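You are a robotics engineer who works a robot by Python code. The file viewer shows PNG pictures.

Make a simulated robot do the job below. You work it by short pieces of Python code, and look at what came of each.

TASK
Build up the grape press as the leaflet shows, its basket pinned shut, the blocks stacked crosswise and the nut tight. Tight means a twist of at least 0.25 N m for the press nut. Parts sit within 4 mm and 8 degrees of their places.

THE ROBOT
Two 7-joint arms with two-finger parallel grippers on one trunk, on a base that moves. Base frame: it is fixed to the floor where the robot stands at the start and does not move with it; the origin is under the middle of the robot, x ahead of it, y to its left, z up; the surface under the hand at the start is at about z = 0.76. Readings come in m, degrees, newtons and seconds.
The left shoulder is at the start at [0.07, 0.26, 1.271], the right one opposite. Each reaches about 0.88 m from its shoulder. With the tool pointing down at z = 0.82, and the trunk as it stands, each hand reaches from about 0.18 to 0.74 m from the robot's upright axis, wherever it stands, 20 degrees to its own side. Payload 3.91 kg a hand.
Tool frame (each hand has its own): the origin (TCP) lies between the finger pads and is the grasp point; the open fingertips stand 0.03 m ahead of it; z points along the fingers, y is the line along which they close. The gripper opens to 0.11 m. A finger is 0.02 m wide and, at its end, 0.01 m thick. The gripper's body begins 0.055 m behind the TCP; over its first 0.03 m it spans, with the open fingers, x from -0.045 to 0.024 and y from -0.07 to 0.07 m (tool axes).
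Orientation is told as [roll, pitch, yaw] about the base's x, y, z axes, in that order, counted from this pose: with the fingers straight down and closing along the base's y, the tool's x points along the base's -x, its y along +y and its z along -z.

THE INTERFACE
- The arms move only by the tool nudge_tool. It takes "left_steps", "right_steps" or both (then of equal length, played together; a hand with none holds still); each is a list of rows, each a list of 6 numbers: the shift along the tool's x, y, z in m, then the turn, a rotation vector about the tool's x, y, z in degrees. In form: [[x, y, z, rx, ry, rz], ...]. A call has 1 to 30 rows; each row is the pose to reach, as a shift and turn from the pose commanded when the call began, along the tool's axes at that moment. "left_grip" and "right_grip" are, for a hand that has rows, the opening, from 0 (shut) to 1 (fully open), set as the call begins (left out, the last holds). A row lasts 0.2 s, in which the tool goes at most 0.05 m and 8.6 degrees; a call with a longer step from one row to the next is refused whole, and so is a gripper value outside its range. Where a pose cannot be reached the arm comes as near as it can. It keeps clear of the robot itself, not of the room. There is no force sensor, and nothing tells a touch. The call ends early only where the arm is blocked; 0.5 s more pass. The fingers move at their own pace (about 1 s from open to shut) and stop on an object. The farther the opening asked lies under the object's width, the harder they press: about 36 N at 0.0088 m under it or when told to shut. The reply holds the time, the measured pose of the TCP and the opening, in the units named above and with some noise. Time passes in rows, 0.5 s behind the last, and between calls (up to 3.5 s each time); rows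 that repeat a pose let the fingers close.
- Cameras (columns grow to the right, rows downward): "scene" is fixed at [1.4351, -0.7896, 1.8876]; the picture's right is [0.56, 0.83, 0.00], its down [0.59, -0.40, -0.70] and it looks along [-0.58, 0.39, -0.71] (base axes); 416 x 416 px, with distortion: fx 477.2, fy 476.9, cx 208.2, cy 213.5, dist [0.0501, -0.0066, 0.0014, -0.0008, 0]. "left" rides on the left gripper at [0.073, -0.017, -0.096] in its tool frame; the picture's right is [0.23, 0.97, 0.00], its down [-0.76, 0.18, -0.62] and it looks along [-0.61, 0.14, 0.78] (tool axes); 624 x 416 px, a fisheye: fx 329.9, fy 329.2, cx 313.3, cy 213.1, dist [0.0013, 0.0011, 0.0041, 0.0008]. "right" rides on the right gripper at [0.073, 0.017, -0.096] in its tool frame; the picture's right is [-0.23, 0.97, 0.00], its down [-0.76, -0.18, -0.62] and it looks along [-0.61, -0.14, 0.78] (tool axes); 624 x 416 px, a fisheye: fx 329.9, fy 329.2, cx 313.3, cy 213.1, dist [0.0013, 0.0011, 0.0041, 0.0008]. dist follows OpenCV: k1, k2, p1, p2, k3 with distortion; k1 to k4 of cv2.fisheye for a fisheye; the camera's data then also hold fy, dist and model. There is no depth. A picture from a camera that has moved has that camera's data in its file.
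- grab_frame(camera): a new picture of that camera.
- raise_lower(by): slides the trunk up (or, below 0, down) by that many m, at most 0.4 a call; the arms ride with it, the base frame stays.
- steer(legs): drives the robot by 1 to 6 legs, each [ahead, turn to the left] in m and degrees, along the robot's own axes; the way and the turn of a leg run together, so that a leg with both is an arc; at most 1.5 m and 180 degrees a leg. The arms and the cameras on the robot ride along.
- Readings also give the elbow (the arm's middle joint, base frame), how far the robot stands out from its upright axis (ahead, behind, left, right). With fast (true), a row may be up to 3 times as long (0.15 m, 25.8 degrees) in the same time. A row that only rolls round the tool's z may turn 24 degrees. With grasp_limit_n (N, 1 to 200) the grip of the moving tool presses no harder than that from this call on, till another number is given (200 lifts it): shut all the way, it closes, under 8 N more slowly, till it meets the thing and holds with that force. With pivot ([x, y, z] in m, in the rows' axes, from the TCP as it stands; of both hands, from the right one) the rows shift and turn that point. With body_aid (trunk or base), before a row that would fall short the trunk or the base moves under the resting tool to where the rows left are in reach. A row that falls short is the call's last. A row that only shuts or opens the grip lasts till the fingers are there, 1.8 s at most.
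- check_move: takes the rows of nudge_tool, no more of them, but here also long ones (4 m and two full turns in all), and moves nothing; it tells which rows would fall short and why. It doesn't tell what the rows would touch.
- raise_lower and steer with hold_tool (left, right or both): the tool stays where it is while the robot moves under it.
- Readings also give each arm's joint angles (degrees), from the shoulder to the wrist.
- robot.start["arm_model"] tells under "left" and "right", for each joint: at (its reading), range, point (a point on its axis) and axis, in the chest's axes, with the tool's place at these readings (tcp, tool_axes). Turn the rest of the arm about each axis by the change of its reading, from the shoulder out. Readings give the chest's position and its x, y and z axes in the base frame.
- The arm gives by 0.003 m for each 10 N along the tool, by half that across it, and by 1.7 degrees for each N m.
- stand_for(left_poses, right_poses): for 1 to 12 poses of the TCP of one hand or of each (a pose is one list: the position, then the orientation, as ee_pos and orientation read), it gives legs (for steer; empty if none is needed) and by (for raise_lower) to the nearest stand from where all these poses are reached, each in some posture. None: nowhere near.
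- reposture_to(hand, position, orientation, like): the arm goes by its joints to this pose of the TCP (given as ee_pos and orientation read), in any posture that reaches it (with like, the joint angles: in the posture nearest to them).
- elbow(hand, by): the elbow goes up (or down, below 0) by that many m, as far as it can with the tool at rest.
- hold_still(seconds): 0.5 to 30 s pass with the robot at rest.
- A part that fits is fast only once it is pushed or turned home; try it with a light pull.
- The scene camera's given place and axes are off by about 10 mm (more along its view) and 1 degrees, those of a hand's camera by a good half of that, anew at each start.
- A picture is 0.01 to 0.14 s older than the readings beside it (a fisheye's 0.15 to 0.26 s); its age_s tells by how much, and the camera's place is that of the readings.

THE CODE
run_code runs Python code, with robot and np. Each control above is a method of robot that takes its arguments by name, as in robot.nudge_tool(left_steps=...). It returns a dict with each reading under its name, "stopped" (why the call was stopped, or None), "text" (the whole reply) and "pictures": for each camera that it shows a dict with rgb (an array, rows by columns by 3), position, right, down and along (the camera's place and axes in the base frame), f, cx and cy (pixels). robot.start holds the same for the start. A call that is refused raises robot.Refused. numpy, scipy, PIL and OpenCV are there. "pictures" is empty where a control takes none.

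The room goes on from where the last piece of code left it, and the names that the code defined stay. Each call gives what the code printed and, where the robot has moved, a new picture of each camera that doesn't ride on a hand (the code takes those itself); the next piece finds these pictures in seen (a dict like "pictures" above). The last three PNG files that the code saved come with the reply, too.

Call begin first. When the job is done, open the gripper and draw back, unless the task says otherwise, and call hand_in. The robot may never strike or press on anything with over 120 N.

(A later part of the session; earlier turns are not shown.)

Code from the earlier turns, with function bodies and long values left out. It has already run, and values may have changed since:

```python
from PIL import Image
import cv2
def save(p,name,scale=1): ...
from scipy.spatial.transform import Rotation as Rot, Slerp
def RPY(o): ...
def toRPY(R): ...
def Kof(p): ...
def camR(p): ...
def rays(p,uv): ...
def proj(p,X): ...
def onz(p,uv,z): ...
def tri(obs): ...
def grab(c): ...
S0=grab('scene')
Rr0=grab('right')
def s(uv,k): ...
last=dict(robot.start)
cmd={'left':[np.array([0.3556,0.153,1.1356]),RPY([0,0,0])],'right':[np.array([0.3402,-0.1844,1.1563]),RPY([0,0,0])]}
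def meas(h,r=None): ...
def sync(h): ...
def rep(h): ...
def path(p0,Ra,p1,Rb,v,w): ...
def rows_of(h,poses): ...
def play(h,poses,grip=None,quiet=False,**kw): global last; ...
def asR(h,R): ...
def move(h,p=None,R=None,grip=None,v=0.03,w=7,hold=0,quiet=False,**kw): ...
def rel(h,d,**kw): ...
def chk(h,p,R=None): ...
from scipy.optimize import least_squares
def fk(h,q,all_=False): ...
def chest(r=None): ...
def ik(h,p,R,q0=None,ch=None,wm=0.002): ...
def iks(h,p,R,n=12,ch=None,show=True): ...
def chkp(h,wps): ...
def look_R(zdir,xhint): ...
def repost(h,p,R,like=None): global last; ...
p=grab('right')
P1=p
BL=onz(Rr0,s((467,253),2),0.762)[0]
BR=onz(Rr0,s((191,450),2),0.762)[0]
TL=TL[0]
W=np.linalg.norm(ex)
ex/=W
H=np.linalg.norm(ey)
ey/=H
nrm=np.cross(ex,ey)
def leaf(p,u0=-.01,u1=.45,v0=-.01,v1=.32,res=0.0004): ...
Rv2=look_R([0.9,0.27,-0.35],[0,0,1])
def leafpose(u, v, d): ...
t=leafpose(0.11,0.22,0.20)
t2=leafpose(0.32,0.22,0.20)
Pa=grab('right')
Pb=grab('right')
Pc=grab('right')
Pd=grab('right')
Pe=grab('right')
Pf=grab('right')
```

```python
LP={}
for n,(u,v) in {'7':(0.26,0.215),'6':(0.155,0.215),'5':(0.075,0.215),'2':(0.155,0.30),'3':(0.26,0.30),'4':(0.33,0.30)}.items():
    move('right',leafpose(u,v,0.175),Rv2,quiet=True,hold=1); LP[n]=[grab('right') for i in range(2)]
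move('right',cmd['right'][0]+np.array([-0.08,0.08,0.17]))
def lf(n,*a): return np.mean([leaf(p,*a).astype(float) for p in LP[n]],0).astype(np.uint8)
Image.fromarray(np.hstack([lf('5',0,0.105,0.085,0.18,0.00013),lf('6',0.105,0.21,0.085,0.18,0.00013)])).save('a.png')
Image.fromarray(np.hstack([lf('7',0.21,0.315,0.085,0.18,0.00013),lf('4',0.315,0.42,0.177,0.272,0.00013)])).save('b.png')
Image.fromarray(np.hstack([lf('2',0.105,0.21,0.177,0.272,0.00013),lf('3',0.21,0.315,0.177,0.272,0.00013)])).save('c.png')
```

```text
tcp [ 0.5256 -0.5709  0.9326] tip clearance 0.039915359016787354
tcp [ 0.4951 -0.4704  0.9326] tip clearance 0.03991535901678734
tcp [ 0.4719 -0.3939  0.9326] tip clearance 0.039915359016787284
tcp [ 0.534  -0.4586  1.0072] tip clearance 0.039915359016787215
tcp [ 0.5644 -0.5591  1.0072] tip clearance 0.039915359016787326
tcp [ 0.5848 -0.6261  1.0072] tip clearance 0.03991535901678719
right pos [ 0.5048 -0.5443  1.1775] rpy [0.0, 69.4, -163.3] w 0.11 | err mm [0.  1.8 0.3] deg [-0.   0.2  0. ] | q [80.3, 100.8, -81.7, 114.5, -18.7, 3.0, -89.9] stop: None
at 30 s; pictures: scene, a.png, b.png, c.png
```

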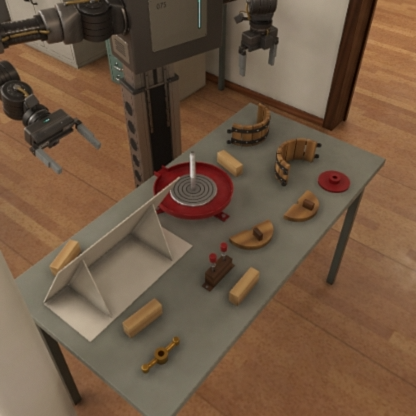

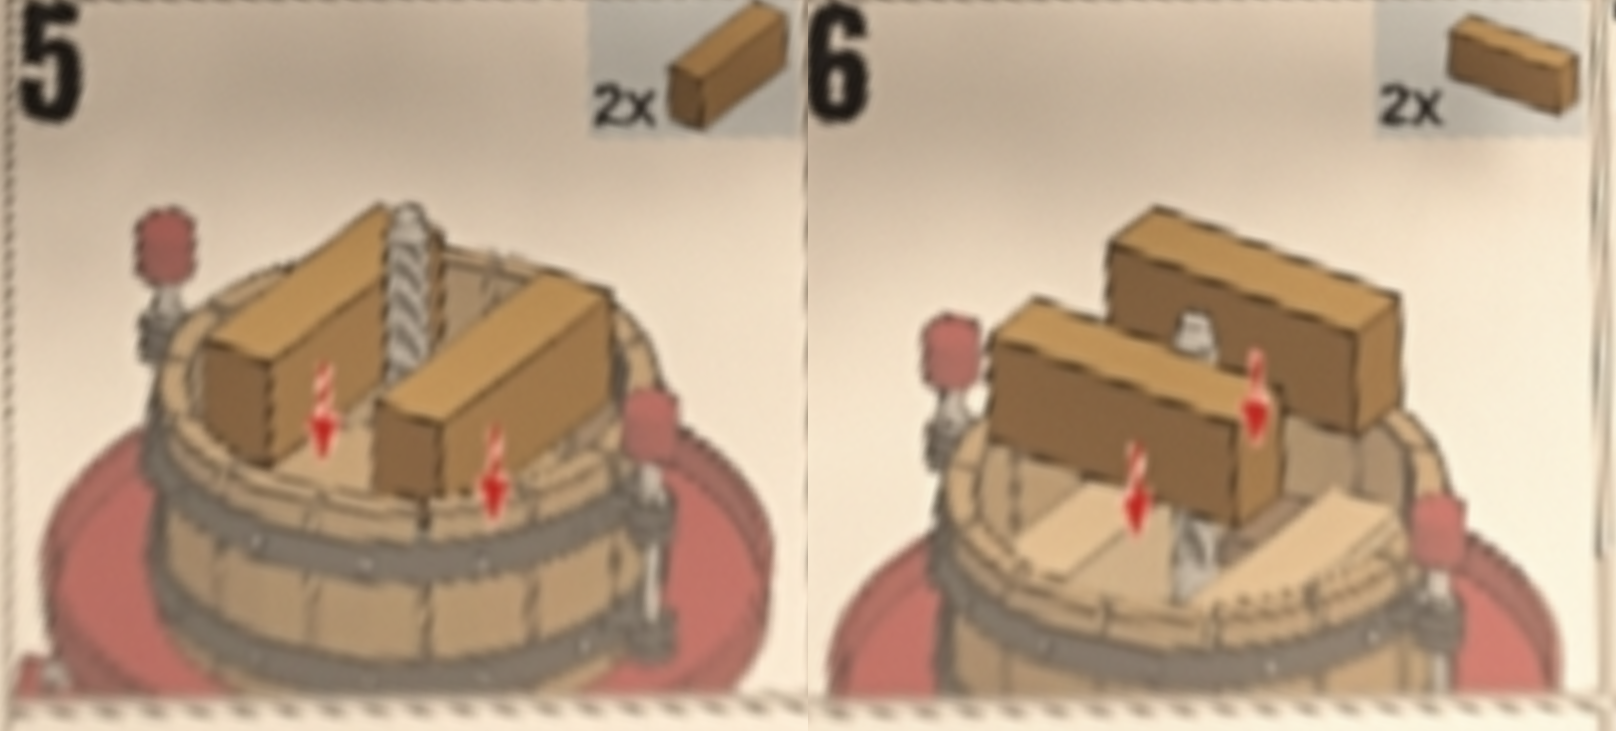

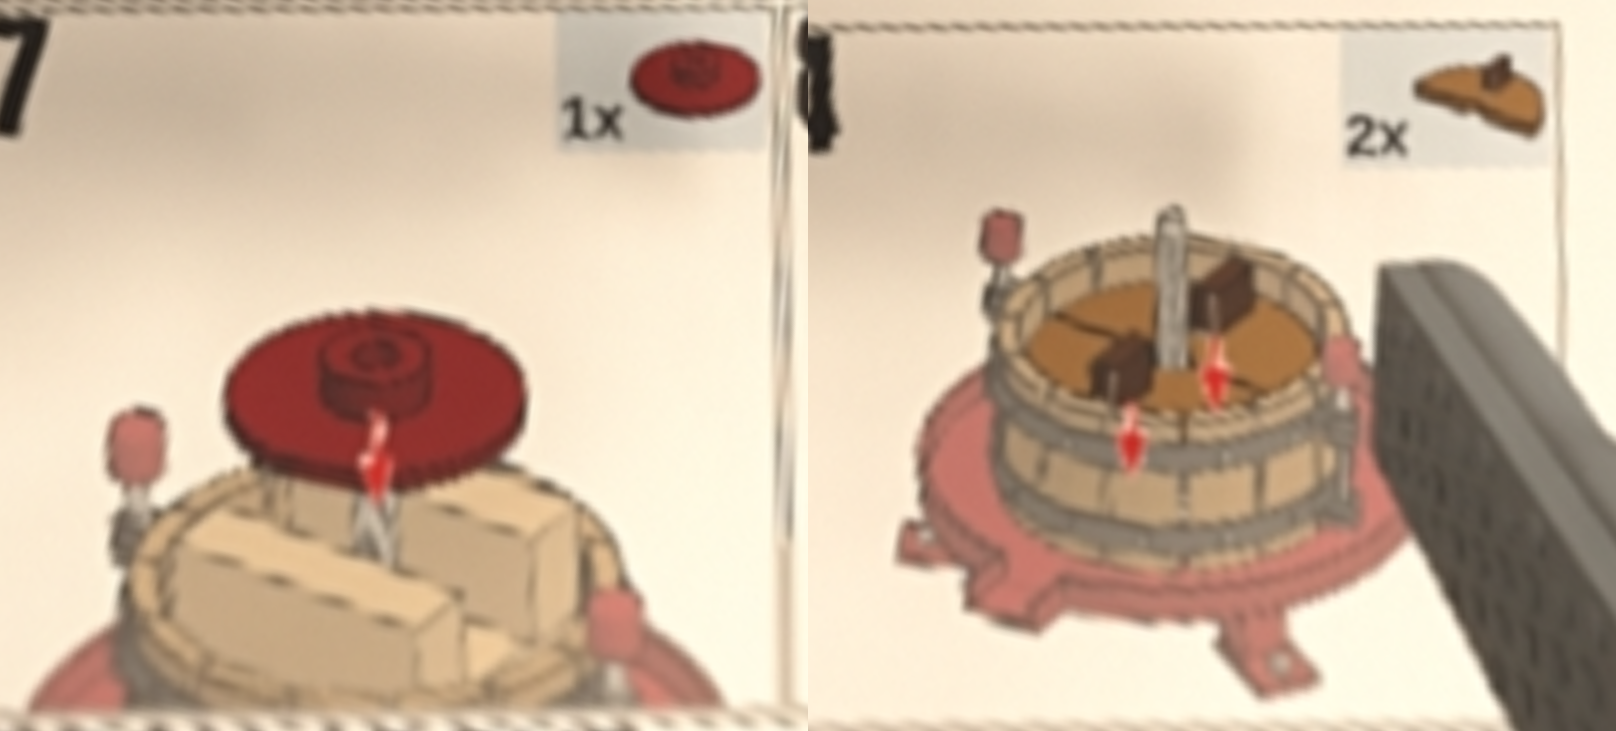

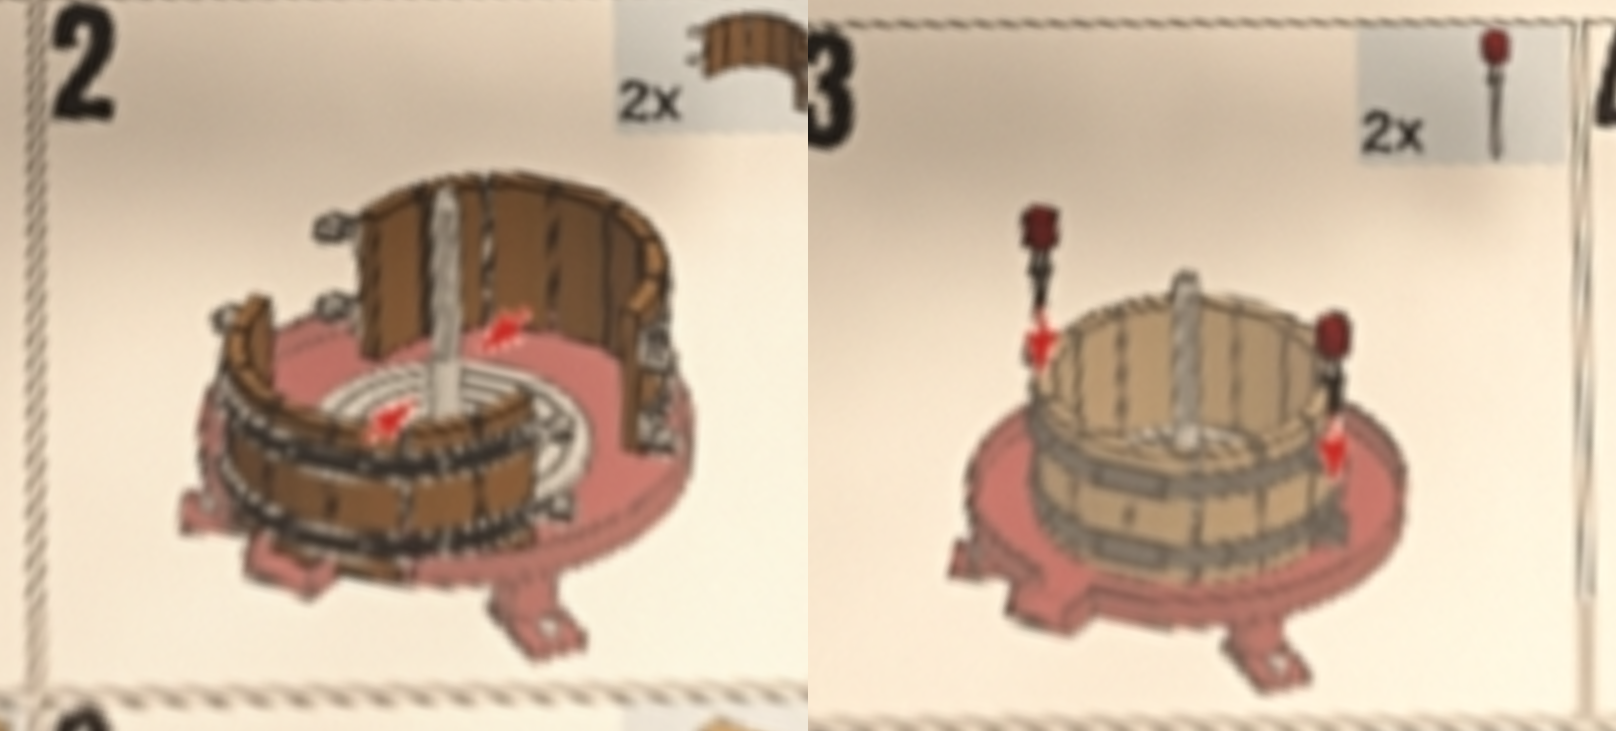

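```python
move('right',[0.45,-0.5,1.22])
o=iks('right',[0.45,-0.3,1.15],RPY([0,0,180]),n=20)
o2=iks('left',[0.45,0.2,1.1],RPY([0,0,180]),n=20)
chkp('left',[([0.38,0.17,1.12],[0,0,90]),([0.45,0.2,1.1],[0,0,180])])
chkp('left',[([0.38,0.17,1.12],[0,0,-90]),([0.45,0.2,1.1],[0,0,180])])
chkp('right',[([0.45,-0.3,1.15],[0,0,180])])
```

```text
right pos [ 0.4505 -0.5     1.2217] rpy [0.1, 69.4, -163.3] w 0.11 | err mm [0.5 0.  1.7] deg [-0.1  0.2 -0.1] | q [82.1, 107.8, -73.2, 128.7, -26.7, -1.2, -81.4] stop: None
  q [ 135.   40. -125.  121.  -70.   26.  -15.] margin 14 elbow [ 0.3  -0.49  1.47]
  q [-40. 143.  46. 122. -62.  27. -14.] margin 4 elbow [ 0.29 -0.47  1.49]
  q [143. -22. 140. 122.  45.  29.   0.] margin 1 elbow [ 0.31 -0.14  1.54]
  q [ 124.   28. -119.  122.  -64.   19.    1.] margin 20 elbow [0.37 0.41 1.45]
every row is in reach
left hand would fall short: row 1, 2 (row 1: joint 5, 7 at its end (1 is at the shoulder); short by 0.028 m and 71.0 degrees; another posture of the arm reaches the last pose; with body_aid the robot looks for a place from which the rows are in reach)
every row is in reach
at 31 s; pictures: scene
```

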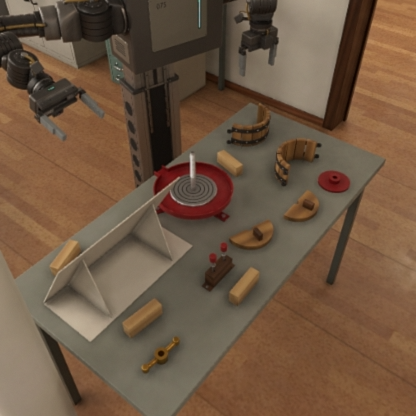

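```python
move('right',[0.48,-0.3,1.17],[0,0,180])
move('left',[0.38,0.17,1.12],[0,0,90]); move('left',[0.47,0.2,1.05],[0,0,180])
p=grab('left'); save(p,'a.png',2)
p=grab('right'); save(p,'b.png',2)
print(last['text'])
```

```text
right pos [ 0.4807 -0.3013  1.1704] rpy [-0.2, -0.1, -180.0] w 0.11 | err mm [ 0.7 -1.3  0.4] deg [ 0.2  0.1 -0. ] | q [130.7, 39.2, -118.2, 111.8, -77.9, 28.2, -22.1] stop: None
left pos [0.3801 0.17   1.1189] rpy [0.2, 0.0, 90.1] w 0.1102 | err mm [ 0.1  0.  -1.1] deg [-0.   0.2  0.1] | q [122.7, 26.5, -105.3, 135.5, -68.8, 20.4, -71.1] stop: None
left pos [0.4701 0.2016 1.05  ] rpy [0.0, -0.2, -179.8] w 0.1102 | err mm [0.1 1.6 0. ] deg [-0.   0.2  0.2] | q [112.3, 28.5, -113.5, 117.2, -70.2, 11.9, -3.0] stop: None
t: 39.7
left_ee_pos: [0.4701, 0.2016, 1.05]
left_orientation: [0.0, -0.2, -179.8]
left_gripper_width: 0.1102
left_joint angles: [112.3, 28.5, -113.5, 117.2, -70.2, 11.9, -3.0]
left_elbow: [0.3949, 0.4175, 1.3894]
right_ee_pos: [0.4818, -0.2998, 1.1701]
right_orientation: [-0.1, -0.1, -179.9]
right_gripper_width: 0.11
right_joint angles: [130.4, 39.3, -118.1, 112.0, -77.7, 27.8, -22.0]
right_elbow: [0.316, -0.4791, 1.4566]
left joints allow a turn about the tool's z of: [170.0, -170.0]
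trunk travel left (down, up): [-0.777, 0.163]
robot x, y, heading: [-0.0013, 0.0008, -0.0]
stands out: [0.582, 0.284, 0.489, 0.556]
chest position: [-0.0001, -0.0, 1.2676]
chest axes: [[1.0, 0.0, -0.0004], [0.0, 1.0, 0.0], [0.0004, 0.0, 1.0]]
at 40 s; pictures: scene, a.png, b.png
```

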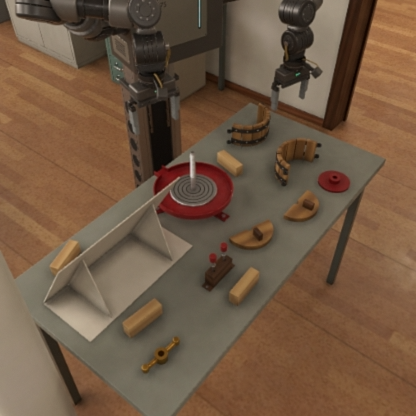

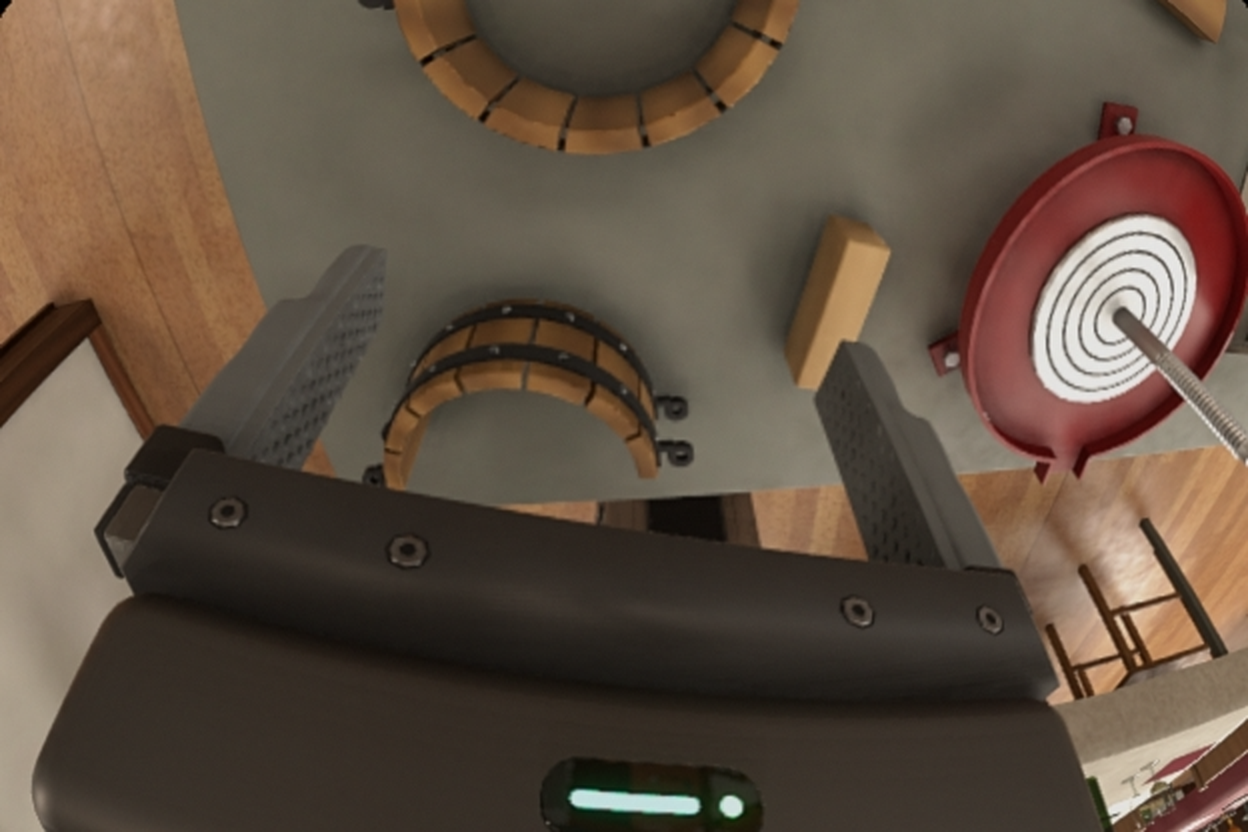

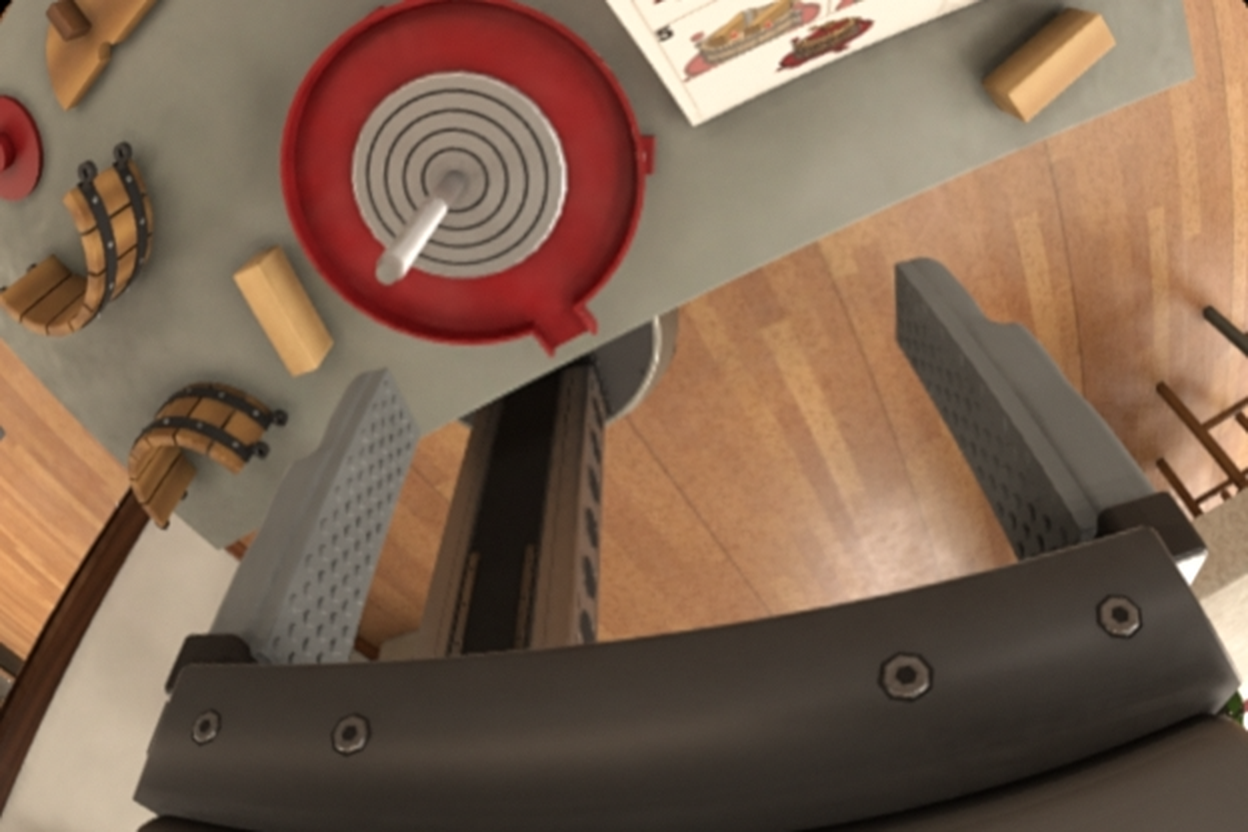

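```python
for i in range(4):
    p=grab('right'); print(p['position'],p['along'],p['right'])
CAMT={'left':np.array([0.073,-0.017,-0.096]),'right':np.array([0.073,0.017,-0.096])}
def shot(h):
    p=dict(grab(h)); p['h']=h; p['cmd']=(cmd[h][0].copy(),cmd[h][1].copy()); p['meas']=meas(h); return p
def viewpose(h,target,R,dist,ang=20):
    sg=-1 if h=='right' else 1
    d=np.array([-np.sin(np.radians(ang)),sg*0.08,np.cos(np.radians(ang))]); d/=np.linalg.norm(d)
    return np.array(target)-R@d*dist-R@CAMT[h]
C0=np.array([0.449,-0.168,0.81])
views=[([0,0,180],0.37,20),([0,0,130],0.37,22),([0,0,80],0.37,18),([0,0,80],0.45,28),([0,0,180],0.45,14),([0,0,230],0.37,20),([0,0,280],0.37,22),([0,0,310],0.37,20),([0,15,270],0.37,20),([0,15,180],0.38,20),([12,0,180],0.38,18)]
for o,d,a in views:
    t=viewpose('right',C0,RPY(o),d,a); q,e,m=ik('right',t,RPY(o)); print(o,t,np.round(q),round(e,4),round(m))
```

```text
[ 0.5538 -0.3176  1.2653] [-0.6073  0.1438 -0.7814] [-0.2263 -0.9741 -0.0032]
[ 0.5538 -0.3176  1.2653] [-0.6073  0.1438 -0.7814] [-0.2263 -0.9741 -0.0032]
[ 0.5538 -0.3176  1.2653] [-0.6073  0.1438 -0.7814] [-0.2263 -0.9741 -0.0032]
[ 0.5538 -0.3176  1.2653] [-0.6073  0.1438 -0.7814] [-0.2263 -0.9741 -0.0032]
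[0, 0, 180] [ 0.5021 -0.1805  1.0606] [ 117.   22. -121.  109.  -63.   17.   -6.] 0.0 21
[0, 0, 130] [ 0.4813 -0.226   1.056 ] [ 117.   30. -122.  115.  -65.   14.   42.] 0.0 19
[0, 0, 80] [ 0.4296 -0.2062  1.0648] [ 120.   29. -119.  127.  -64.   12.  104.] 0.0 17
[0, 0, 80] [ 0.4065 -0.3002  1.1101] [ 130.   44. -123.  132.  -69.   19.   93.] 0.0 12
[0, 0, 180] [ 0.4845 -0.1869  1.1492] [ 129.   23. -121.  112.  -64.   28.   -5.] 0.0 20
[0, 0, 230] [ 0.4927 -0.1353  1.0606] [ 116.   16. -119.  109.  -62.   17.  -50.] 0.0 22
[0, 0, 280] [ 0.45   -0.1017  1.056 ] [ 116.   13. -117.  116.  -61.   15.  -89.] 0.0 23
[0, 0, 310] [ 0.4244 -0.1193  1.0606] [ 118.   15. -116.  123.  -61.   13. -115.] 0.0 21
[0, 15, 270] [ 0.4615 -0.1815  1.0658] [ 111.   37. -110.  120.  -60.   13.  -95.] 0.0 24
[0, 15, 180] [ 0.4363 -0.1813  1.0757] [ 123.   23. -119.  135.  -63.   -4.   17.] 0.0 9
[12, 0, 180] [ 0.4931 -0.1261  1.0712] [ 121.    5. -125.  104.  -65.   24.    3.] 0.0 19
at 40 s; pictures: none, as the robot has not moved
```

```python
move('left',[0.45,0.28,1.08],quiet=True)
CAL={'right':[],'left':[]}
for o,d,a in views:
    t=viewpose('right',C0,RPY(o),d,a)
    ok=move('right',t,o,hold=2,quiet=True)
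    if not ok: break
    CAL['right'].append(shot('right'))
move('right',[0.45,-0.40,1.17],[0,0,180])
viewsL=[([0,0,180],0.37,20),([0,0,130],0.37,22),([0,0,80],0.37,18),([0,0,80],0.45,28),([0,0,130],0.45,14),([0,0,230],0.37,20),([0,0,280],0.37,22),([0,0,250],0.43,28),([-12,0,180],0.38,18),([-15,10,120],0.38,20)]
for o,d,a in viewsL:
    t=viewpose('left',C0,RPY(o),d,a); q,e,m=ik('left',t,RPY(o)); print(o,t,np.round(q),round(e,4),round(m))
def sheet(ps,name,cols=3,k=1):
    ims=[p['rgb'] if isinstance(p,dict) else p for p in ps]
    while len(ims)%cols: ims.append(np.zeros_like(ims[0]))
    im=Image.fromarray(np.vstack([np.hstack(ims[i:i+cols]) for i in range(0,len(ims),cols)]))
    if k!=1: im=im.resize((int(im.width*k),int(im.height*k)),Image.LANCZOS)
    im.save(name)
sheet(CAL['right'],'a.png',3,0.8)
```

```text
right pos [ 0.4507 -0.4018  1.1687] rpy [-0.3, 0.2, 179.8] w 0.11 | err mm [ 0.7 -1.8 -1.3] deg [ 0.3 -0.2 -0.2] | q [143.5, 48.9, -136.6, 114.2, -74.5, 28.4, -34.5] stop: None
[0, 0, 180] [ 0.5021 -0.1555  1.0606] [ 104.  -23. -101.   59.  -80.   19.   -7.] 0.0126 0
[0, 0, 130] [ 0.5005 -0.2099  1.056 ] [102. -23. -99.  61. -74.  15. -54.] 0.0431 0
[0, 0, 80] [ 0.4542 -0.2105  1.0648] [104. -23. -96.  69. -75.  15. -96.] 0.0366 0
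[0, 0, 80] [ 0.4437 -0.3068  1.1101] [109. -23. -97.  71. -61.  18. -88.] 0.0938 0
[0, 0, 130] [ 0.4863 -0.1831  1.1492] [ 119.  -23. -105.   65.  -70.   34.  -48.] 0.0263 0
[0, 0, 230] [ 0.4736 -0.1193  1.0606] [ 114.  -20. -114.   77.  -63.   29.   59.] 0.0 3
[0, 0, 280] [ 0.4254 -0.106   1.056 ] [ 114.  -17. -110.   90.  -63.   23.  119.] 0.0 6
[0, 0, 250] [ 0.4766 -0.0416  1.0925] [ 119.   -8. -114.   92.  -61.   28.   81.] 0.0 15
[-12, 0, 180] [ 0.4931 -0.2099  1.0712] [104. -23. -97.  64. -79.  14.  -2.] 0.0744 0
[-15, 10, 120] [ 0.4076 -0.2052  1.0705] [104. -23. -91.  87. -81.  -5. -39.] 0.0358 0
at 68 s; pictures: scene, a.png
```

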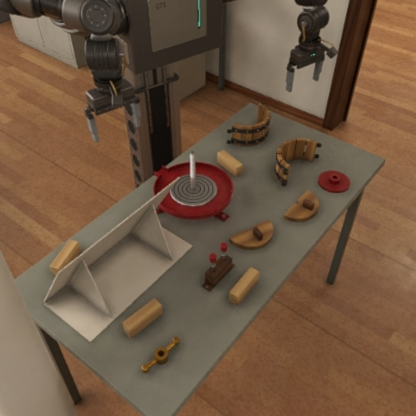

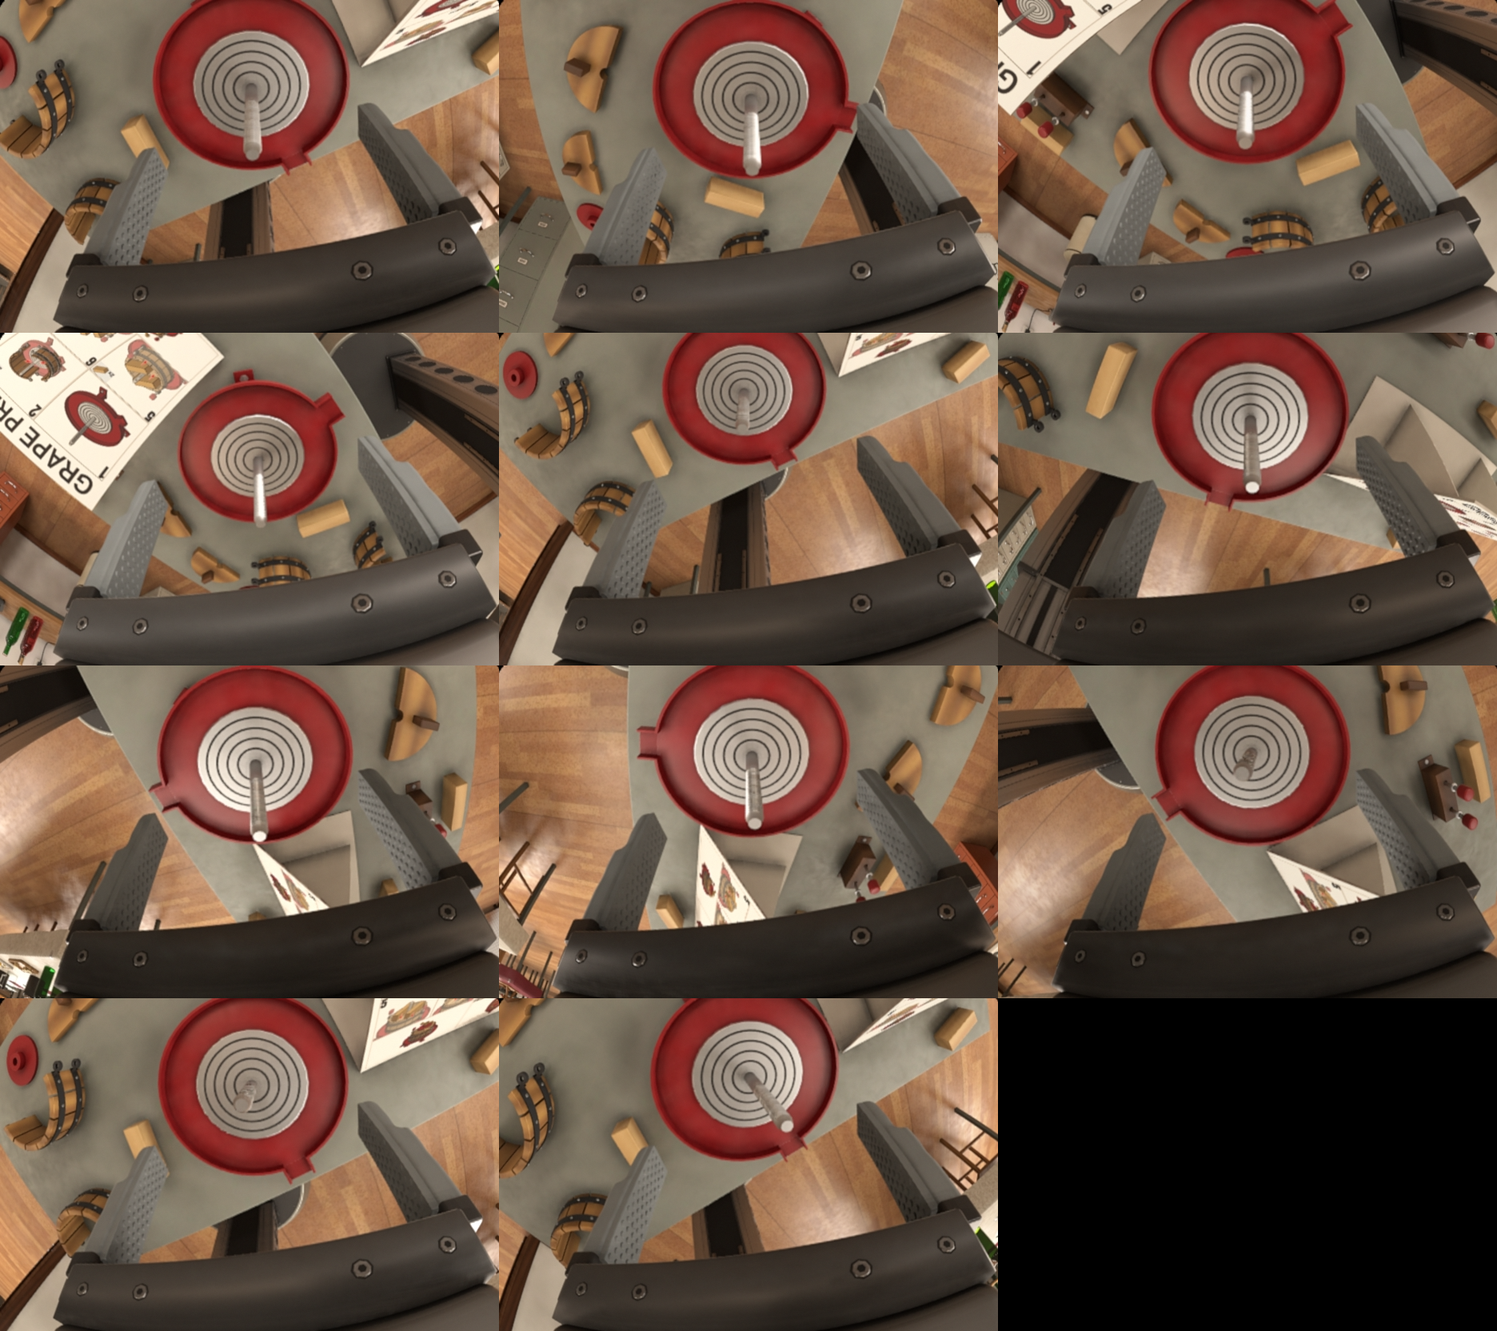

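```python
from scipy import ndimage as ndi
def gray(p): return p['rgb'].astype(np.float32).mean(2)
def samp(img,uv): 
    return ndi.map_coordinates(img,[uv[...,1],uv[...,0]],order=3,mode='nearest')
def ortho(p,c,z,half=0.15,res=0.0004,yaw=0):
    # picture up = +x (rotated by yaw), right = -y
    n=np.arange(-half,half,res)+res/2; a,b=np.meshgrid(n,n)
    cy,sy=np.cos(np.radians(yaw)),np.sin(np.radians(yaw))
    X=np.stack([c[0]-b*cy+a*sy,c[1]-b*sy-a*cy,np.full_like(a,z)],-1)
    uv=proj(p,X.reshape(-1,3)).reshape(a.shape+(2,)).astype(np.float32)
    return cv2.remap(p['rgb'],uv[...,0],uv[...,1],cv2.INTER_CUBIC)
def radial(p,c,rs,nth=90):
    th=np.arange(nth)*2*np.pi/nth
    X=np.stack([c[0]+np.cos(th)[:,None]*rs,c[1]+np.sin(th)[:,None]*rs,np.full((nth,len(rs)),c[2])],-1)
    uv=proj(p,X.reshape(-1,3)).reshape(nth,len(rs),2)
    return samp(gray(p),uv),uv
rs=np.arange(0.01,0.09,0.0002)
def findc(p,c0,span=0.008):
    g=gray(p); g=g-ndi.gaussian_filter(g,3); g=ndi.gaussian_filter(g,0.7)
    best=None
    th=np.arange(60)*2*np.pi/60; r_=np.arange(0.02,0.07,0.0005)
    for dx in np.arange(-span,span+1e-9,0.001):
        for dy in np.arange(-span,span+1e-9,0.001):
            X=np.stack([c0[0]+dx+np.cos(th)[:,None]*r_,c0[1]+dy+np.sin(th)[:,None]*r_,np.full((60,len(r_)),c0[2])],-1)
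            uv=proj(p,X.reshape(-1,3))
            v=ndi.map_coordinates(g,[uv[:,1],uv[:,0]],order=1).reshape(60,-1).mean(0).var()
            if best is None or v>best[0]: best=(v,dx,dy)
    return np.array([c0[0]+best[1],c0[1]+best[2],c0[2]])
from scipy.signal import find_peaks
for p in CAL['right']:
    c=findc(p,C0); p['c']=c
    I,uv=radial(p,c,rs); m=np.median(I,0)
    pk=find_peaks(-m,prominence=15)[0]
    print(c,rs[pk])
```

```text
[ 0.447 -0.168  0.81 ] [0.0246 0.039  0.0536 0.0682]
[ 0.449 -0.164  0.81 ] [0.0244 0.0388 0.0534 0.0678]
[ 0.451 -0.164  0.81 ] [0.0244 0.0388 0.0534 0.0678]
[ 0.45  -0.161  0.81 ] [0.0244 0.0386 0.053  0.0674]
[ 0.448 -0.169  0.81 ] [0.0242 0.0386 0.0532 0.0676]
[ 0.45  -0.172  0.81 ] [0.0244 0.039  0.0536 0.0682]
[ 0.453 -0.173  0.81 ] [0.0244 0.0388 0.0532 0.0676]
[ 0.457 -0.171  0.81 ] [0.0244 0.0388 0.0534 0.0678]
[ 0.453 -0.169  0.81 ] [0.0244 0.0388 0.0534 0.0678]
[ 0.449 -0.168  0.81 ] [0.0244 0.039  0.0534 0.068 ]
[ 0.45 -0.17  0.81] [0.0242 0.0386 0.053  0.0676]
at 68 s; pictures: none, as the robot has not moved
```

```python
RR=np.array([0.0244,0.0388,0.0534,0.0678])
def ringpts(p,c,RR=RR,nth=72):
    out=[]
    for k,r in enumerate(RR):
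        r_=r+np.arange(-0.004,0.00401,0.0001)
        I,uv=radial(p,c,r_,nth); I=ndi.gaussian_filter1d(I,4,axis=1)
        for j in range(nth):
            i=I[j].argmin()
            if 20<i<60 and min(I[j,0],I[j,-1])-I[j,i]>0.2*min(I[j,0],I[j,-1]) and abs(I[j,0]-I[j,-1])<20 and I[j,0]>90:
                out.append((k,*uv[j,i]))
    return np.array(out)
def nomcam(h):
    sg=1 if h=='left' else -1
    # nominal axes in tool frame from the data
    right=np.array([sg*0.2265,0.974,0]); along=np.array([-0.6075,sg*0.1412,0.7817]); along/=np.linalg.norm(along)
    right-=along*(right@along); right/=np.linalg.norm(right)
    return np.stack([right,np.cross(along,right),along],1)
def toolpose(p,mode):
    h=p['h']
    if mode=='cmd': return p['cmd']
    if mode=='meas': return p['meas']
    Rt=camR(p.get('raw',p))@nomcam(h).T
    return p.get('raw',p)['position']-Rt@CAMT[h],Rt
def corr(p,x,mode='pic'):
    h=p['h']; t,Rt=toolpose(p,mode)
    Rc=Rt@nomcam(h)@Rot.from_rotvec(x[3:6]).as_matrix()
    q=dict(p); q['raw']=p.get('raw',p); q['position']=t+Rt@(CAMT[h]+x[:3]); q['right'],q['down'],q['along']=Rc.T
    return q
for p in CAL['right']: p['rp']=ringpts(p,p['c'])
print([len(p['rp']) for p in CAL['right']])
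def calfit(ps,mode):
    def f(x,per=False):
        o=[]
        for p in ps:
            q=corr(p,x[:6],mode); X=onz(q,p['rp'][:,1:],x[8]); k=p['rp'][:,0].astype(int)
            d=X[:,:2]-x[6:8]; r=np.linalg.norm(d,axis=1); e=r-x[9:13][k]
            if per:
                A=np.c_[d/r[:,None],r]; o.append(np.linalg.lstsq(A,e,rcond=None)[0])
            else: o.append(e*1000)
        return np.array(o) if per else np.concatenate(o+[x[:3]/0.006*3,x[3:6]/0.012*3])
    x0=np.r_[np.zeros(6),0.451,-0.168,0.81,RR]
    s_=least_squares(f,x0,loss='soft_l1',f_scale=0.5,x_scale=0.01)
    print(mode,'rms',np.sqrt(np.mean(s_.fun**2)).round(3),'dp',s_.x[:3]*1000,'dr',np.degrees(s_.x[3:6]),'c',s_.x[6:9],s_.x[9:])
    print(np.round(f(s_.x,True).T*1000,1))
    return s_.x
for mode in ['pic','cmd','meas']: x=calfit(CAL['right'],mode)
for p in CAL['right']:
    t,R=toolpose(p,'pic'); print(np.round((t-p['cmd'][0])*1000,1),np.round(Rot.from_matrix(R@p['cmd'][1].T).as_rotvec(degrees=True),2),np.round((t-p['meas'][0])*1000,1))
```

```text
[262, 262, 261, 262, 262, 257, 258, 261, 265, 264, 260]
pic rms 0.669 dp [-0.2112  3.9258  1.7648] dr [-0.0473 -1.0567  0.3863] c [ 0.4522 -0.1676  0.8183] [0.0236 0.0377 0.0518 0.0659]
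[[-0.6  0.9 -1.1 -0.3 -0.3  0.3 -0.7  1.   0.3 -0.7  1.5]
 [ 0.1  0.5 -1.1 -0.1  0.1 -0.1 -0.8 -0.2  0.5  0.5 -0. ]
 [ 3.1  1.  -1.2 -0.8 -0.1  1.6 -4.4 -1.4  0.2  1.  -3.5]]
cmd rms 0.487 dp [-1.316  -2.8419 12.1993] dr [-0.3182  0.4118 -0.7388] c [ 0.4512 -0.1677  0.8174] [0.023  0.0368 0.0505 0.0642]
[[ 0.   0.6 -0.1 -0.   0.2  0.6 -0.  -0.5  0.3 -0.5 -0.6]
 [-0.   0.3  0.2  0.1  0.1  1.   0.  -0.8  0.2 -0.9 -0.3]
 [-1.5  0.6 -1.7  4.5  1.1 -0.2 -1.6  1.3 -0.5  0.1 -2.4]]
meas rms 0.55 dp [0.1615 0.2494 7.367 ] dr [-0.2564 -0.3341  0.1064] c [ 0.4516 -0.1673  0.8171] [0.0233 0.0373 0.0513 0.0652]
[[-0.9  0.1  0.1 -0.1  0.   1.1 -0.4 -0.4  0.5 -0.5  0.9]
 [-0.4 -0.4  0.9  0.  -0.1  0.8 -0.4 -0.5  0.3  0.8 -0.1]
 [ 5.3  1.2 -0.3  0.1 -1.3 -2.4  1.1 -0.5 -1.   1.8 -3.1]]
[-0.5 -0.7  1.3] [ 0.17 -0.11 -0.06] [-0.7  0.3 -0.6]
[0.3 1.  0.1] [-0.16 -0.03 -0.18] [ 1.2  1.  -0.1]
[-0.5  0.  -0.3] [-0.   -0.22  0.05] [-0.9 -1.3 -0.5]
[-2.5  0.9 -0.3] [-0.06 -0.11  0.16] [-0.7  0.2  1.1]
[-0.4 -0.3  0.8] [0.05 0.26 0.05] [-1.  -1.   1.1]
[ 0.5 -2.2  0.3] [ 0.15  0.03 -0.09] [ 0.8 -1.9  0.9]
[ 0.5 -1.5 -1.2] [ 0.01 -0.01  0.2 ] [ 0.3 -1.5 -1.9]
[ 2.2 -1.  -1.1] [ 0.2  -0.22  0.14] [ 1.5 -0.8 -0.4]
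[ 1.2 -0.9 -0.6] [ 0.18  0.06 -0.17] [ 0.3 -0.8 -0. ]
[ 0.5  0.7 -0.4] [ 0.14  0.08 -0.09] [ 0.3 -0.6 -0.7]
[ 1.3 -0.2  0.5] [ 0.12 -0.15 -0.07] [ 0.  -0.5  0.4]
at 68 s; pictures: none, as the robot has not moved
```

```python
print('pillar base',onz(P1,s([(1030,370),(1140,470)],2),0))
for uv in [(0,630),(100,850),(190,1039)]:
    print(rays(S0,s(uv,2.5)))
# floor map from the calibration views
ims=[ortho(CAL['right'][i],(0.0,-0.4),0,half=1.2,res=0.004) for i in (0,5,6)]
sheet(ims,'a.png',3)
# table edge
print(onz(CAL['right'][4],np.array([(650-499,490-333),(990-499,385-333)])/0.8,0.76))
```

```text
pillar base [[ 1.3878 -1.1352  0.    ]
 [ 1.1133 -1.3904  0.    ]]
[[-0.7096  0.0055 -0.7046]]
[[-0.5688  0.0009 -0.8225]]
[[-0.4351  0.0006 -0.9004]]
[[ 0.2702  0.1057  0.76  ]
 [ 0.3986 -0.7489  0.76  ]]
at 68 s; pictures: a.png
```

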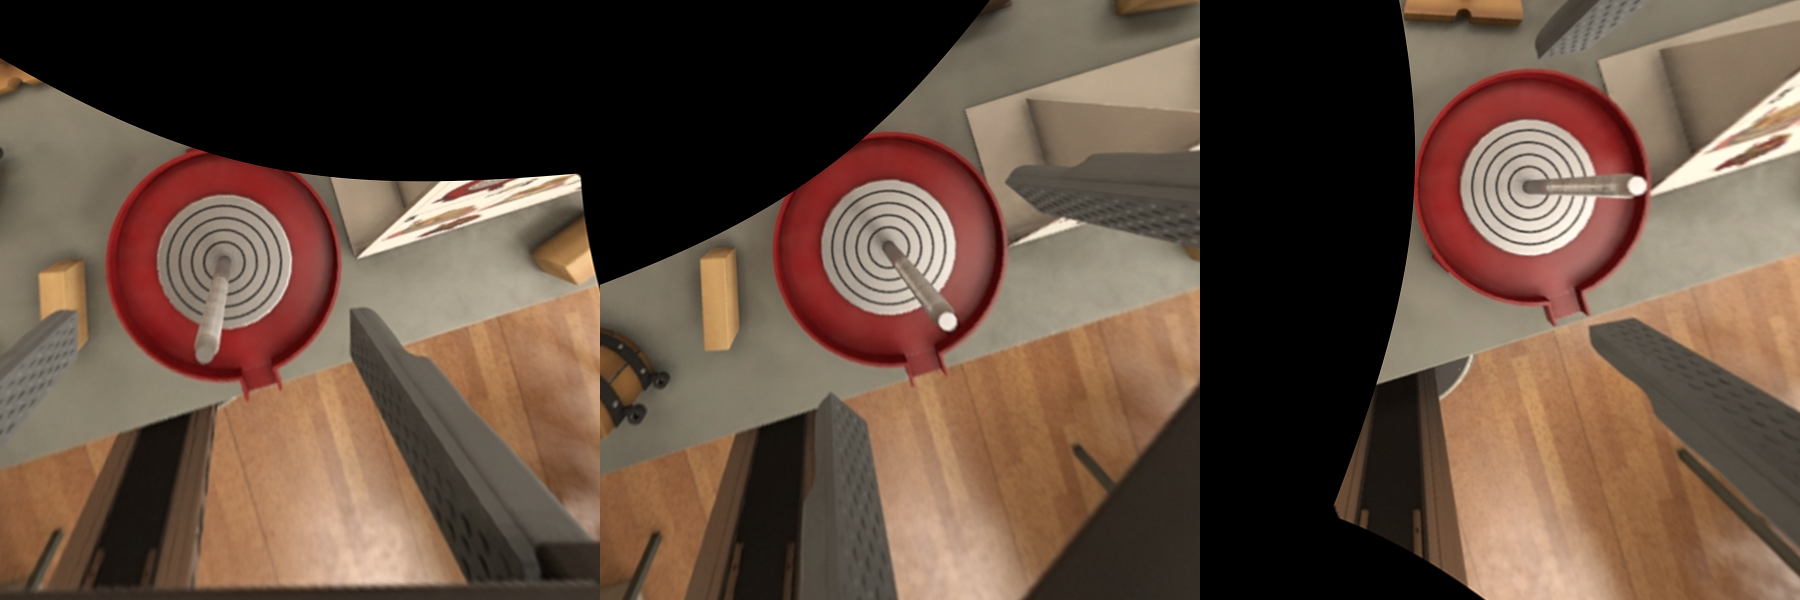

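```python
move('right',[0.42,-0.25,1.17],[0,0,180]); move('left',[0.42,0.22,1.17],[0,0,180])
def basepose(n=6):
    global last
    B=[];E={'left':[],'right':[]}
    for i in range(n):
        last=robot.hold_still(seconds=0.5); B.append(last['robot x, y, heading'])
        for h in E: E[h].append(meas(h))
    return np.array(B),E
def resync(n=8):
    B,E=basepose(n)
    for h in E:
        p=np.mean([e[0] for e in E[h]],0); R=Rot.from_matrix(np.array([e[1] for e in E[h]])).mean().as_matrix()
        print(h,'mean-cmd',np.round((p-cmd[h][0])*1000,2),np.round(Rot.from_matrix(R@cmd[h][1].T).as_rotvec(degrees=True),2),'sd',np.round(np.std([e[0] for e in E[h]],0)*1000,2))
    print('base',B.mean(0),B.std(0)); return B.mean(0),E
B0,E=resync()
```

```text
right pos [ 0.4192 -0.2487  1.1701] rpy [0.1, 0.2, 179.9] w 0.11 | err mm [-0.8  1.3  0.1] deg [-0.1 -0.2 -0.1] | q [138.5, 34.6, -122.7, 127.6, -64.6, 29.2, -1.7] stop: None
left pos [0.4184 0.2217 1.1678] rpy [0.0, -0.1, -180.1] w 0.1102 | err mm [-1.6  1.7 -2.2] deg [ 0.   0.1 -0.1] | q [130.9, 33.5, -111.1, 127.2, -71.7, 28.4, 2.0] stop: None
left mean-cmd [-1.84  1.54 -2.08] [ 0.   0.1 -0.1] sd [0.05 0.11 0.04]
right mean-cmd [-0.74  1.14  0.1 ] [-0.08 -0.2  -0.1 ] sd [0.05 0.09 0.  ]
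base [-0.0013  0.0008  0.    ] [0. 0. 0.]
at 75 s; pictures: scene
```

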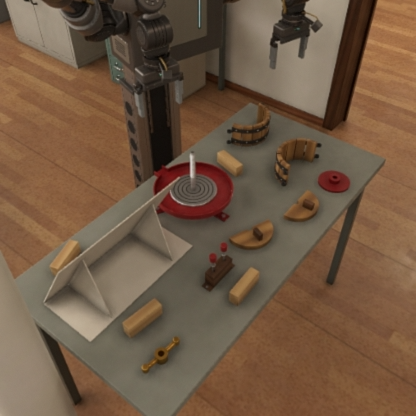

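```python
def Rz(a): return Rot.from_euler('z',a,degrees=True).as_matrix()
BASE=np.array([0.,0,0])
def drive(legs):
    global last,BASE
    last=robot.steer(legs=legs)
    b=np.array(last['robot x, y, heading'],float); D=Rz(b[2]-BASE[2])
    for h in cmd:
        cmd[h]=[D@(cmd[h][0]-np.r_[BASE[:2],0])+np.r_[b[:2],0],D@cmd[h][1]]
    BASE=b; print('base',b,last['stopped']); rep('left'); rep('right')
drive([[-0.08,0],[0,-62],[0.28,0],[0,78.5]])
print(last['text'])
```

```text
base [ 0.055  -0.2499 17.4   ] None
left pos [0.3908 0.0843 1.1665] rpy [0.0, -0.1, -162.6] w 0.1102 | err mm [ 0.8 -1.3 -3.5] deg [-0.   0.1  0. ] | q [130.8, 33.5, -111.0, 127.1, -71.7, 28.3, 1.9] stop: None
right pos [ 0.5314 -0.3645  1.1714] rpy [0.1, 0.1, -162.4] w 0.11 | err mm [ 0.9 -1.6  1.4] deg [-0.1 -0.1  0.2] | q [138.5, 34.8, -122.6, 127.5, -64.7, 29.2, -2.3] stop: None
t: 84.1
left_ee_pos: [0.3908, 0.0843, 1.1665]
left_orientation: [0.0, -0.1, -162.6]
left_gripper_width: 0.1102
left_joint angles: [130.8, 33.5, -111.0, 127.1, -71.7, 28.3, 1.9]
left_elbow: [0.2377, 0.2695, 1.4739]
right_ee_pos: [0.5314, -0.3645, 1.1714]
right_orientation: [0.1, 0.1, -162.4]
right_gripper_width: 0.11
right_joint angles: [138.5, 34.8, -122.6, 127.5, -64.7, 29.2, -2.3]
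right_elbow: [0.4742, -0.5945, 1.4998]
trunk travel left (down, up): [-0.777, 0.163]
robot x, y, heading: [0.055, -0.2499, 17.4]
stands out: [0.52, 0.284, 0.52, 0.532]
chest position: [0.0554, -0.2508, 1.267]
chest axes: [[0.9545, 0.2983, -0.0002], [-0.2983, 0.9545, -0.0004], [0.0001, 0.0005, 1.0]]
at 84 s; pictures: scene
```

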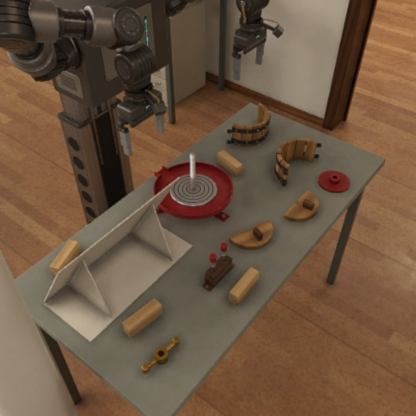

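```python
YAW=17.0
PC=np.array([0.4515,-0.1675])
def Wp(u,v,z): return np.r_[PC,0]+Rz(YAW)@np.array([u,v,z],float)
def Wi(X): return (np.asarray(X)-np.r_[PC,0])@Rz(YAW)
def WR(yaw=180,r=0,p=0): return Rz(YAW)@RPY([r,p,yaw])
C0=Wp(0,0,0.817)
VL=[(WR(180),0.37,20),(WR(130),0.36,25),(WR(80),0.35,30),(WR(50),0.45,20),(WR(180),0.46,14),(WR(230),0.37,20),(WR(280),0.35,30),(WR(310),0.40,24),(WR(270,-12,0),0.38,18),(WR(180,0,12),0.38,25),(WR(120,0,-12),0.40,22)]
for R,d,a in VL:
    t=viewpose('left',C0,R,d,a); q,e,m=ik('left',t,R); print(Wi(t),np.round(q),round(e,4),round(m))
for n,X in dict(bas1=(0.267,0.196),bas2=(0.458,0.235),hp1=(0.69,-0.11),hp2=(0.68,0.11),plate=(0.64,0.29),pins=(0.73,-0.27),b1=(0.74,-0.53),b2=(0.82,-0.25),b3=(0.43,-0.62),b4=(0.35,0.04),nut=(0.865,-0.55)).items():
    print(n,Wi([*X,0.8]),[(h,round(ik(h,[*X,0.8],WR(180))[1],3)) for h in ('left','right')])
```

```text
[0.0531 0.0125 1.0676] [ 117.   -6. -113.   99.  -61.   22.   14.] 0.0 17
[ 0.0595 -0.0527  1.0462] [ 113.  -16. -113.   85.  -62.   24.  -38.] 0.0 7
[-0.0069 -0.1018  1.0231] [ 110.  -23. -110.   88.  -63.   20.  -78.] 0.0 0
[-0.0372 -0.0737  1.1425] [ 129.  -16. -104.  100.  -58.   33. -100.] 0.0 7
[0.0379 0.0197 1.1659] [ 130.   -3. -110.  101.  -60.   35.   16.] 0.0 20
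[0.0246 0.0487 1.0676] [ 118.   -0. -112.  110.  -60.   19.   70.] 0.0 23
[-0.0284  0.098   1.0231] [ 113.    5. -113.  126.  -60.    7.  128.] 0.0 18
[-0.0687  0.0587  1.0853] [ 121.   -1. -105.  129.  -59.   16.  169.] 0.0 3
[0.0419 0.0441 1.0782] [ 116.   -1. -114.   97.  -60.   35.   99.] 0.0 22
[0.0338 0.0133 1.077 ] [ 121.   -7. -111.  111.  -62.    9.   26.] 0.0 16
[ 0.0787 -0.1065  1.0688] [ 106.  -23. -102.   62.  -84.   25.  -66.] 0.0362 0
bas1 [-0.0702  0.4016  0.8   ] [('left', np.float64(0.0)), ('right', np.float64(0.121))]
bas2 [0.1239 0.383  0.8   ] [('left', np.float64(0.0)), ('right', np.float64(0.14))]
hp1 [ 0.2449 -0.0147  0.8   ] [('left', np.float64(0.036)), ('right', np.float64(0.006))]
hp2 [0.2996 0.1986 0.8   ] [('left', np.float64(0.022)), ('right', np.float64(0.109))]
plate [0.314  0.3824 0.8   ] [('left', np.float64(0.028)), ('right', np.float64(0.209))]
pins [ 0.2364 -0.1794  0.8   ] [('left', np.float64(0.101)), ('right', np.float64(0.0))]
b1 [ 0.1699 -0.431   0.8   ] [('left', np.float64(0.238)), ('right', np.float64(0.0))]
b2 [ 0.3283 -0.1866  0.8   ] [('left', np.float64(0.157)), ('right', np.float64(0.033))]
b3 [-0.1529 -0.4264  0.8   ] [('left', np.float64(0.183)), ('right', np.float64(0.0))]
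b4 [-0.0364  0.2281  0.8   ] [('left', np.float64(0.0)), ('right', np.float64(0.023))]
nut [ 0.2836 -0.4867  0.8   ] [('left', np.float64(0.318)), ('right', np.float64(0.035))]
at 84 s; pictures: none, as the robot has not moved
```

```python
move('right',Wp(0.02,-0.30,1.19),WR(180),quiet=True)
VL=[(WR(180),0.37,20),(WR(130),0.37,22),(WR(80),0.37,19),(WR(50),0.45,16),(WR(180),0.46,14),(WR(230),0.37,20),(WR(280),0.35,30),(WR(300),0.40,24),(WR(270,-12,0),0.38,18),(WR(180,0,12),0.38,25)]
for R,d,a in VL:
    t=viewpose('left',C0,R,d,a)
    if not move('left',t,R,hold=2,quiet=True): break
    CAL['left'].append(shot('left'))
SV={'left':[],'right':[]}
for (u,v,z),y in [((0.0,0.16,1.03),180),((0.0,0.18,0.93),90),((0.03,0.3,0.96),90),((0.16,0.30,0.96),130),((0.2,0.38,0.96),180),((0.05,0.42,0.96),180),((0.03,0.42,0.96),270),((0.12,0.33,1.02),60),((0.18,0.2,0.96),60),((0.15,0.15,1.0),180)]:
    if not move('left',Wp(u,v,z),WR(y),hold=2,quiet=True): break
    SV['left'].append(shot('left'))
rep('left')
sheet(CAL['left'],'a.png',3,0.8); sheet(SV['left'],'b.png',3,0.8)
```

```text
left pos [0.4433 0.197  0.9991] rpy [-0.2, 0.6, 38.4] w 0.1102 | err mm [-107.8  177.2   -0.9] deg [  -0.6   -0.6 -158.6] | q [95.1, 43.7, -99.6, 105.2, -83.2, 2.5, 172.4] stop: None
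at 131 s; pictures: scene, a.png, b.png
```

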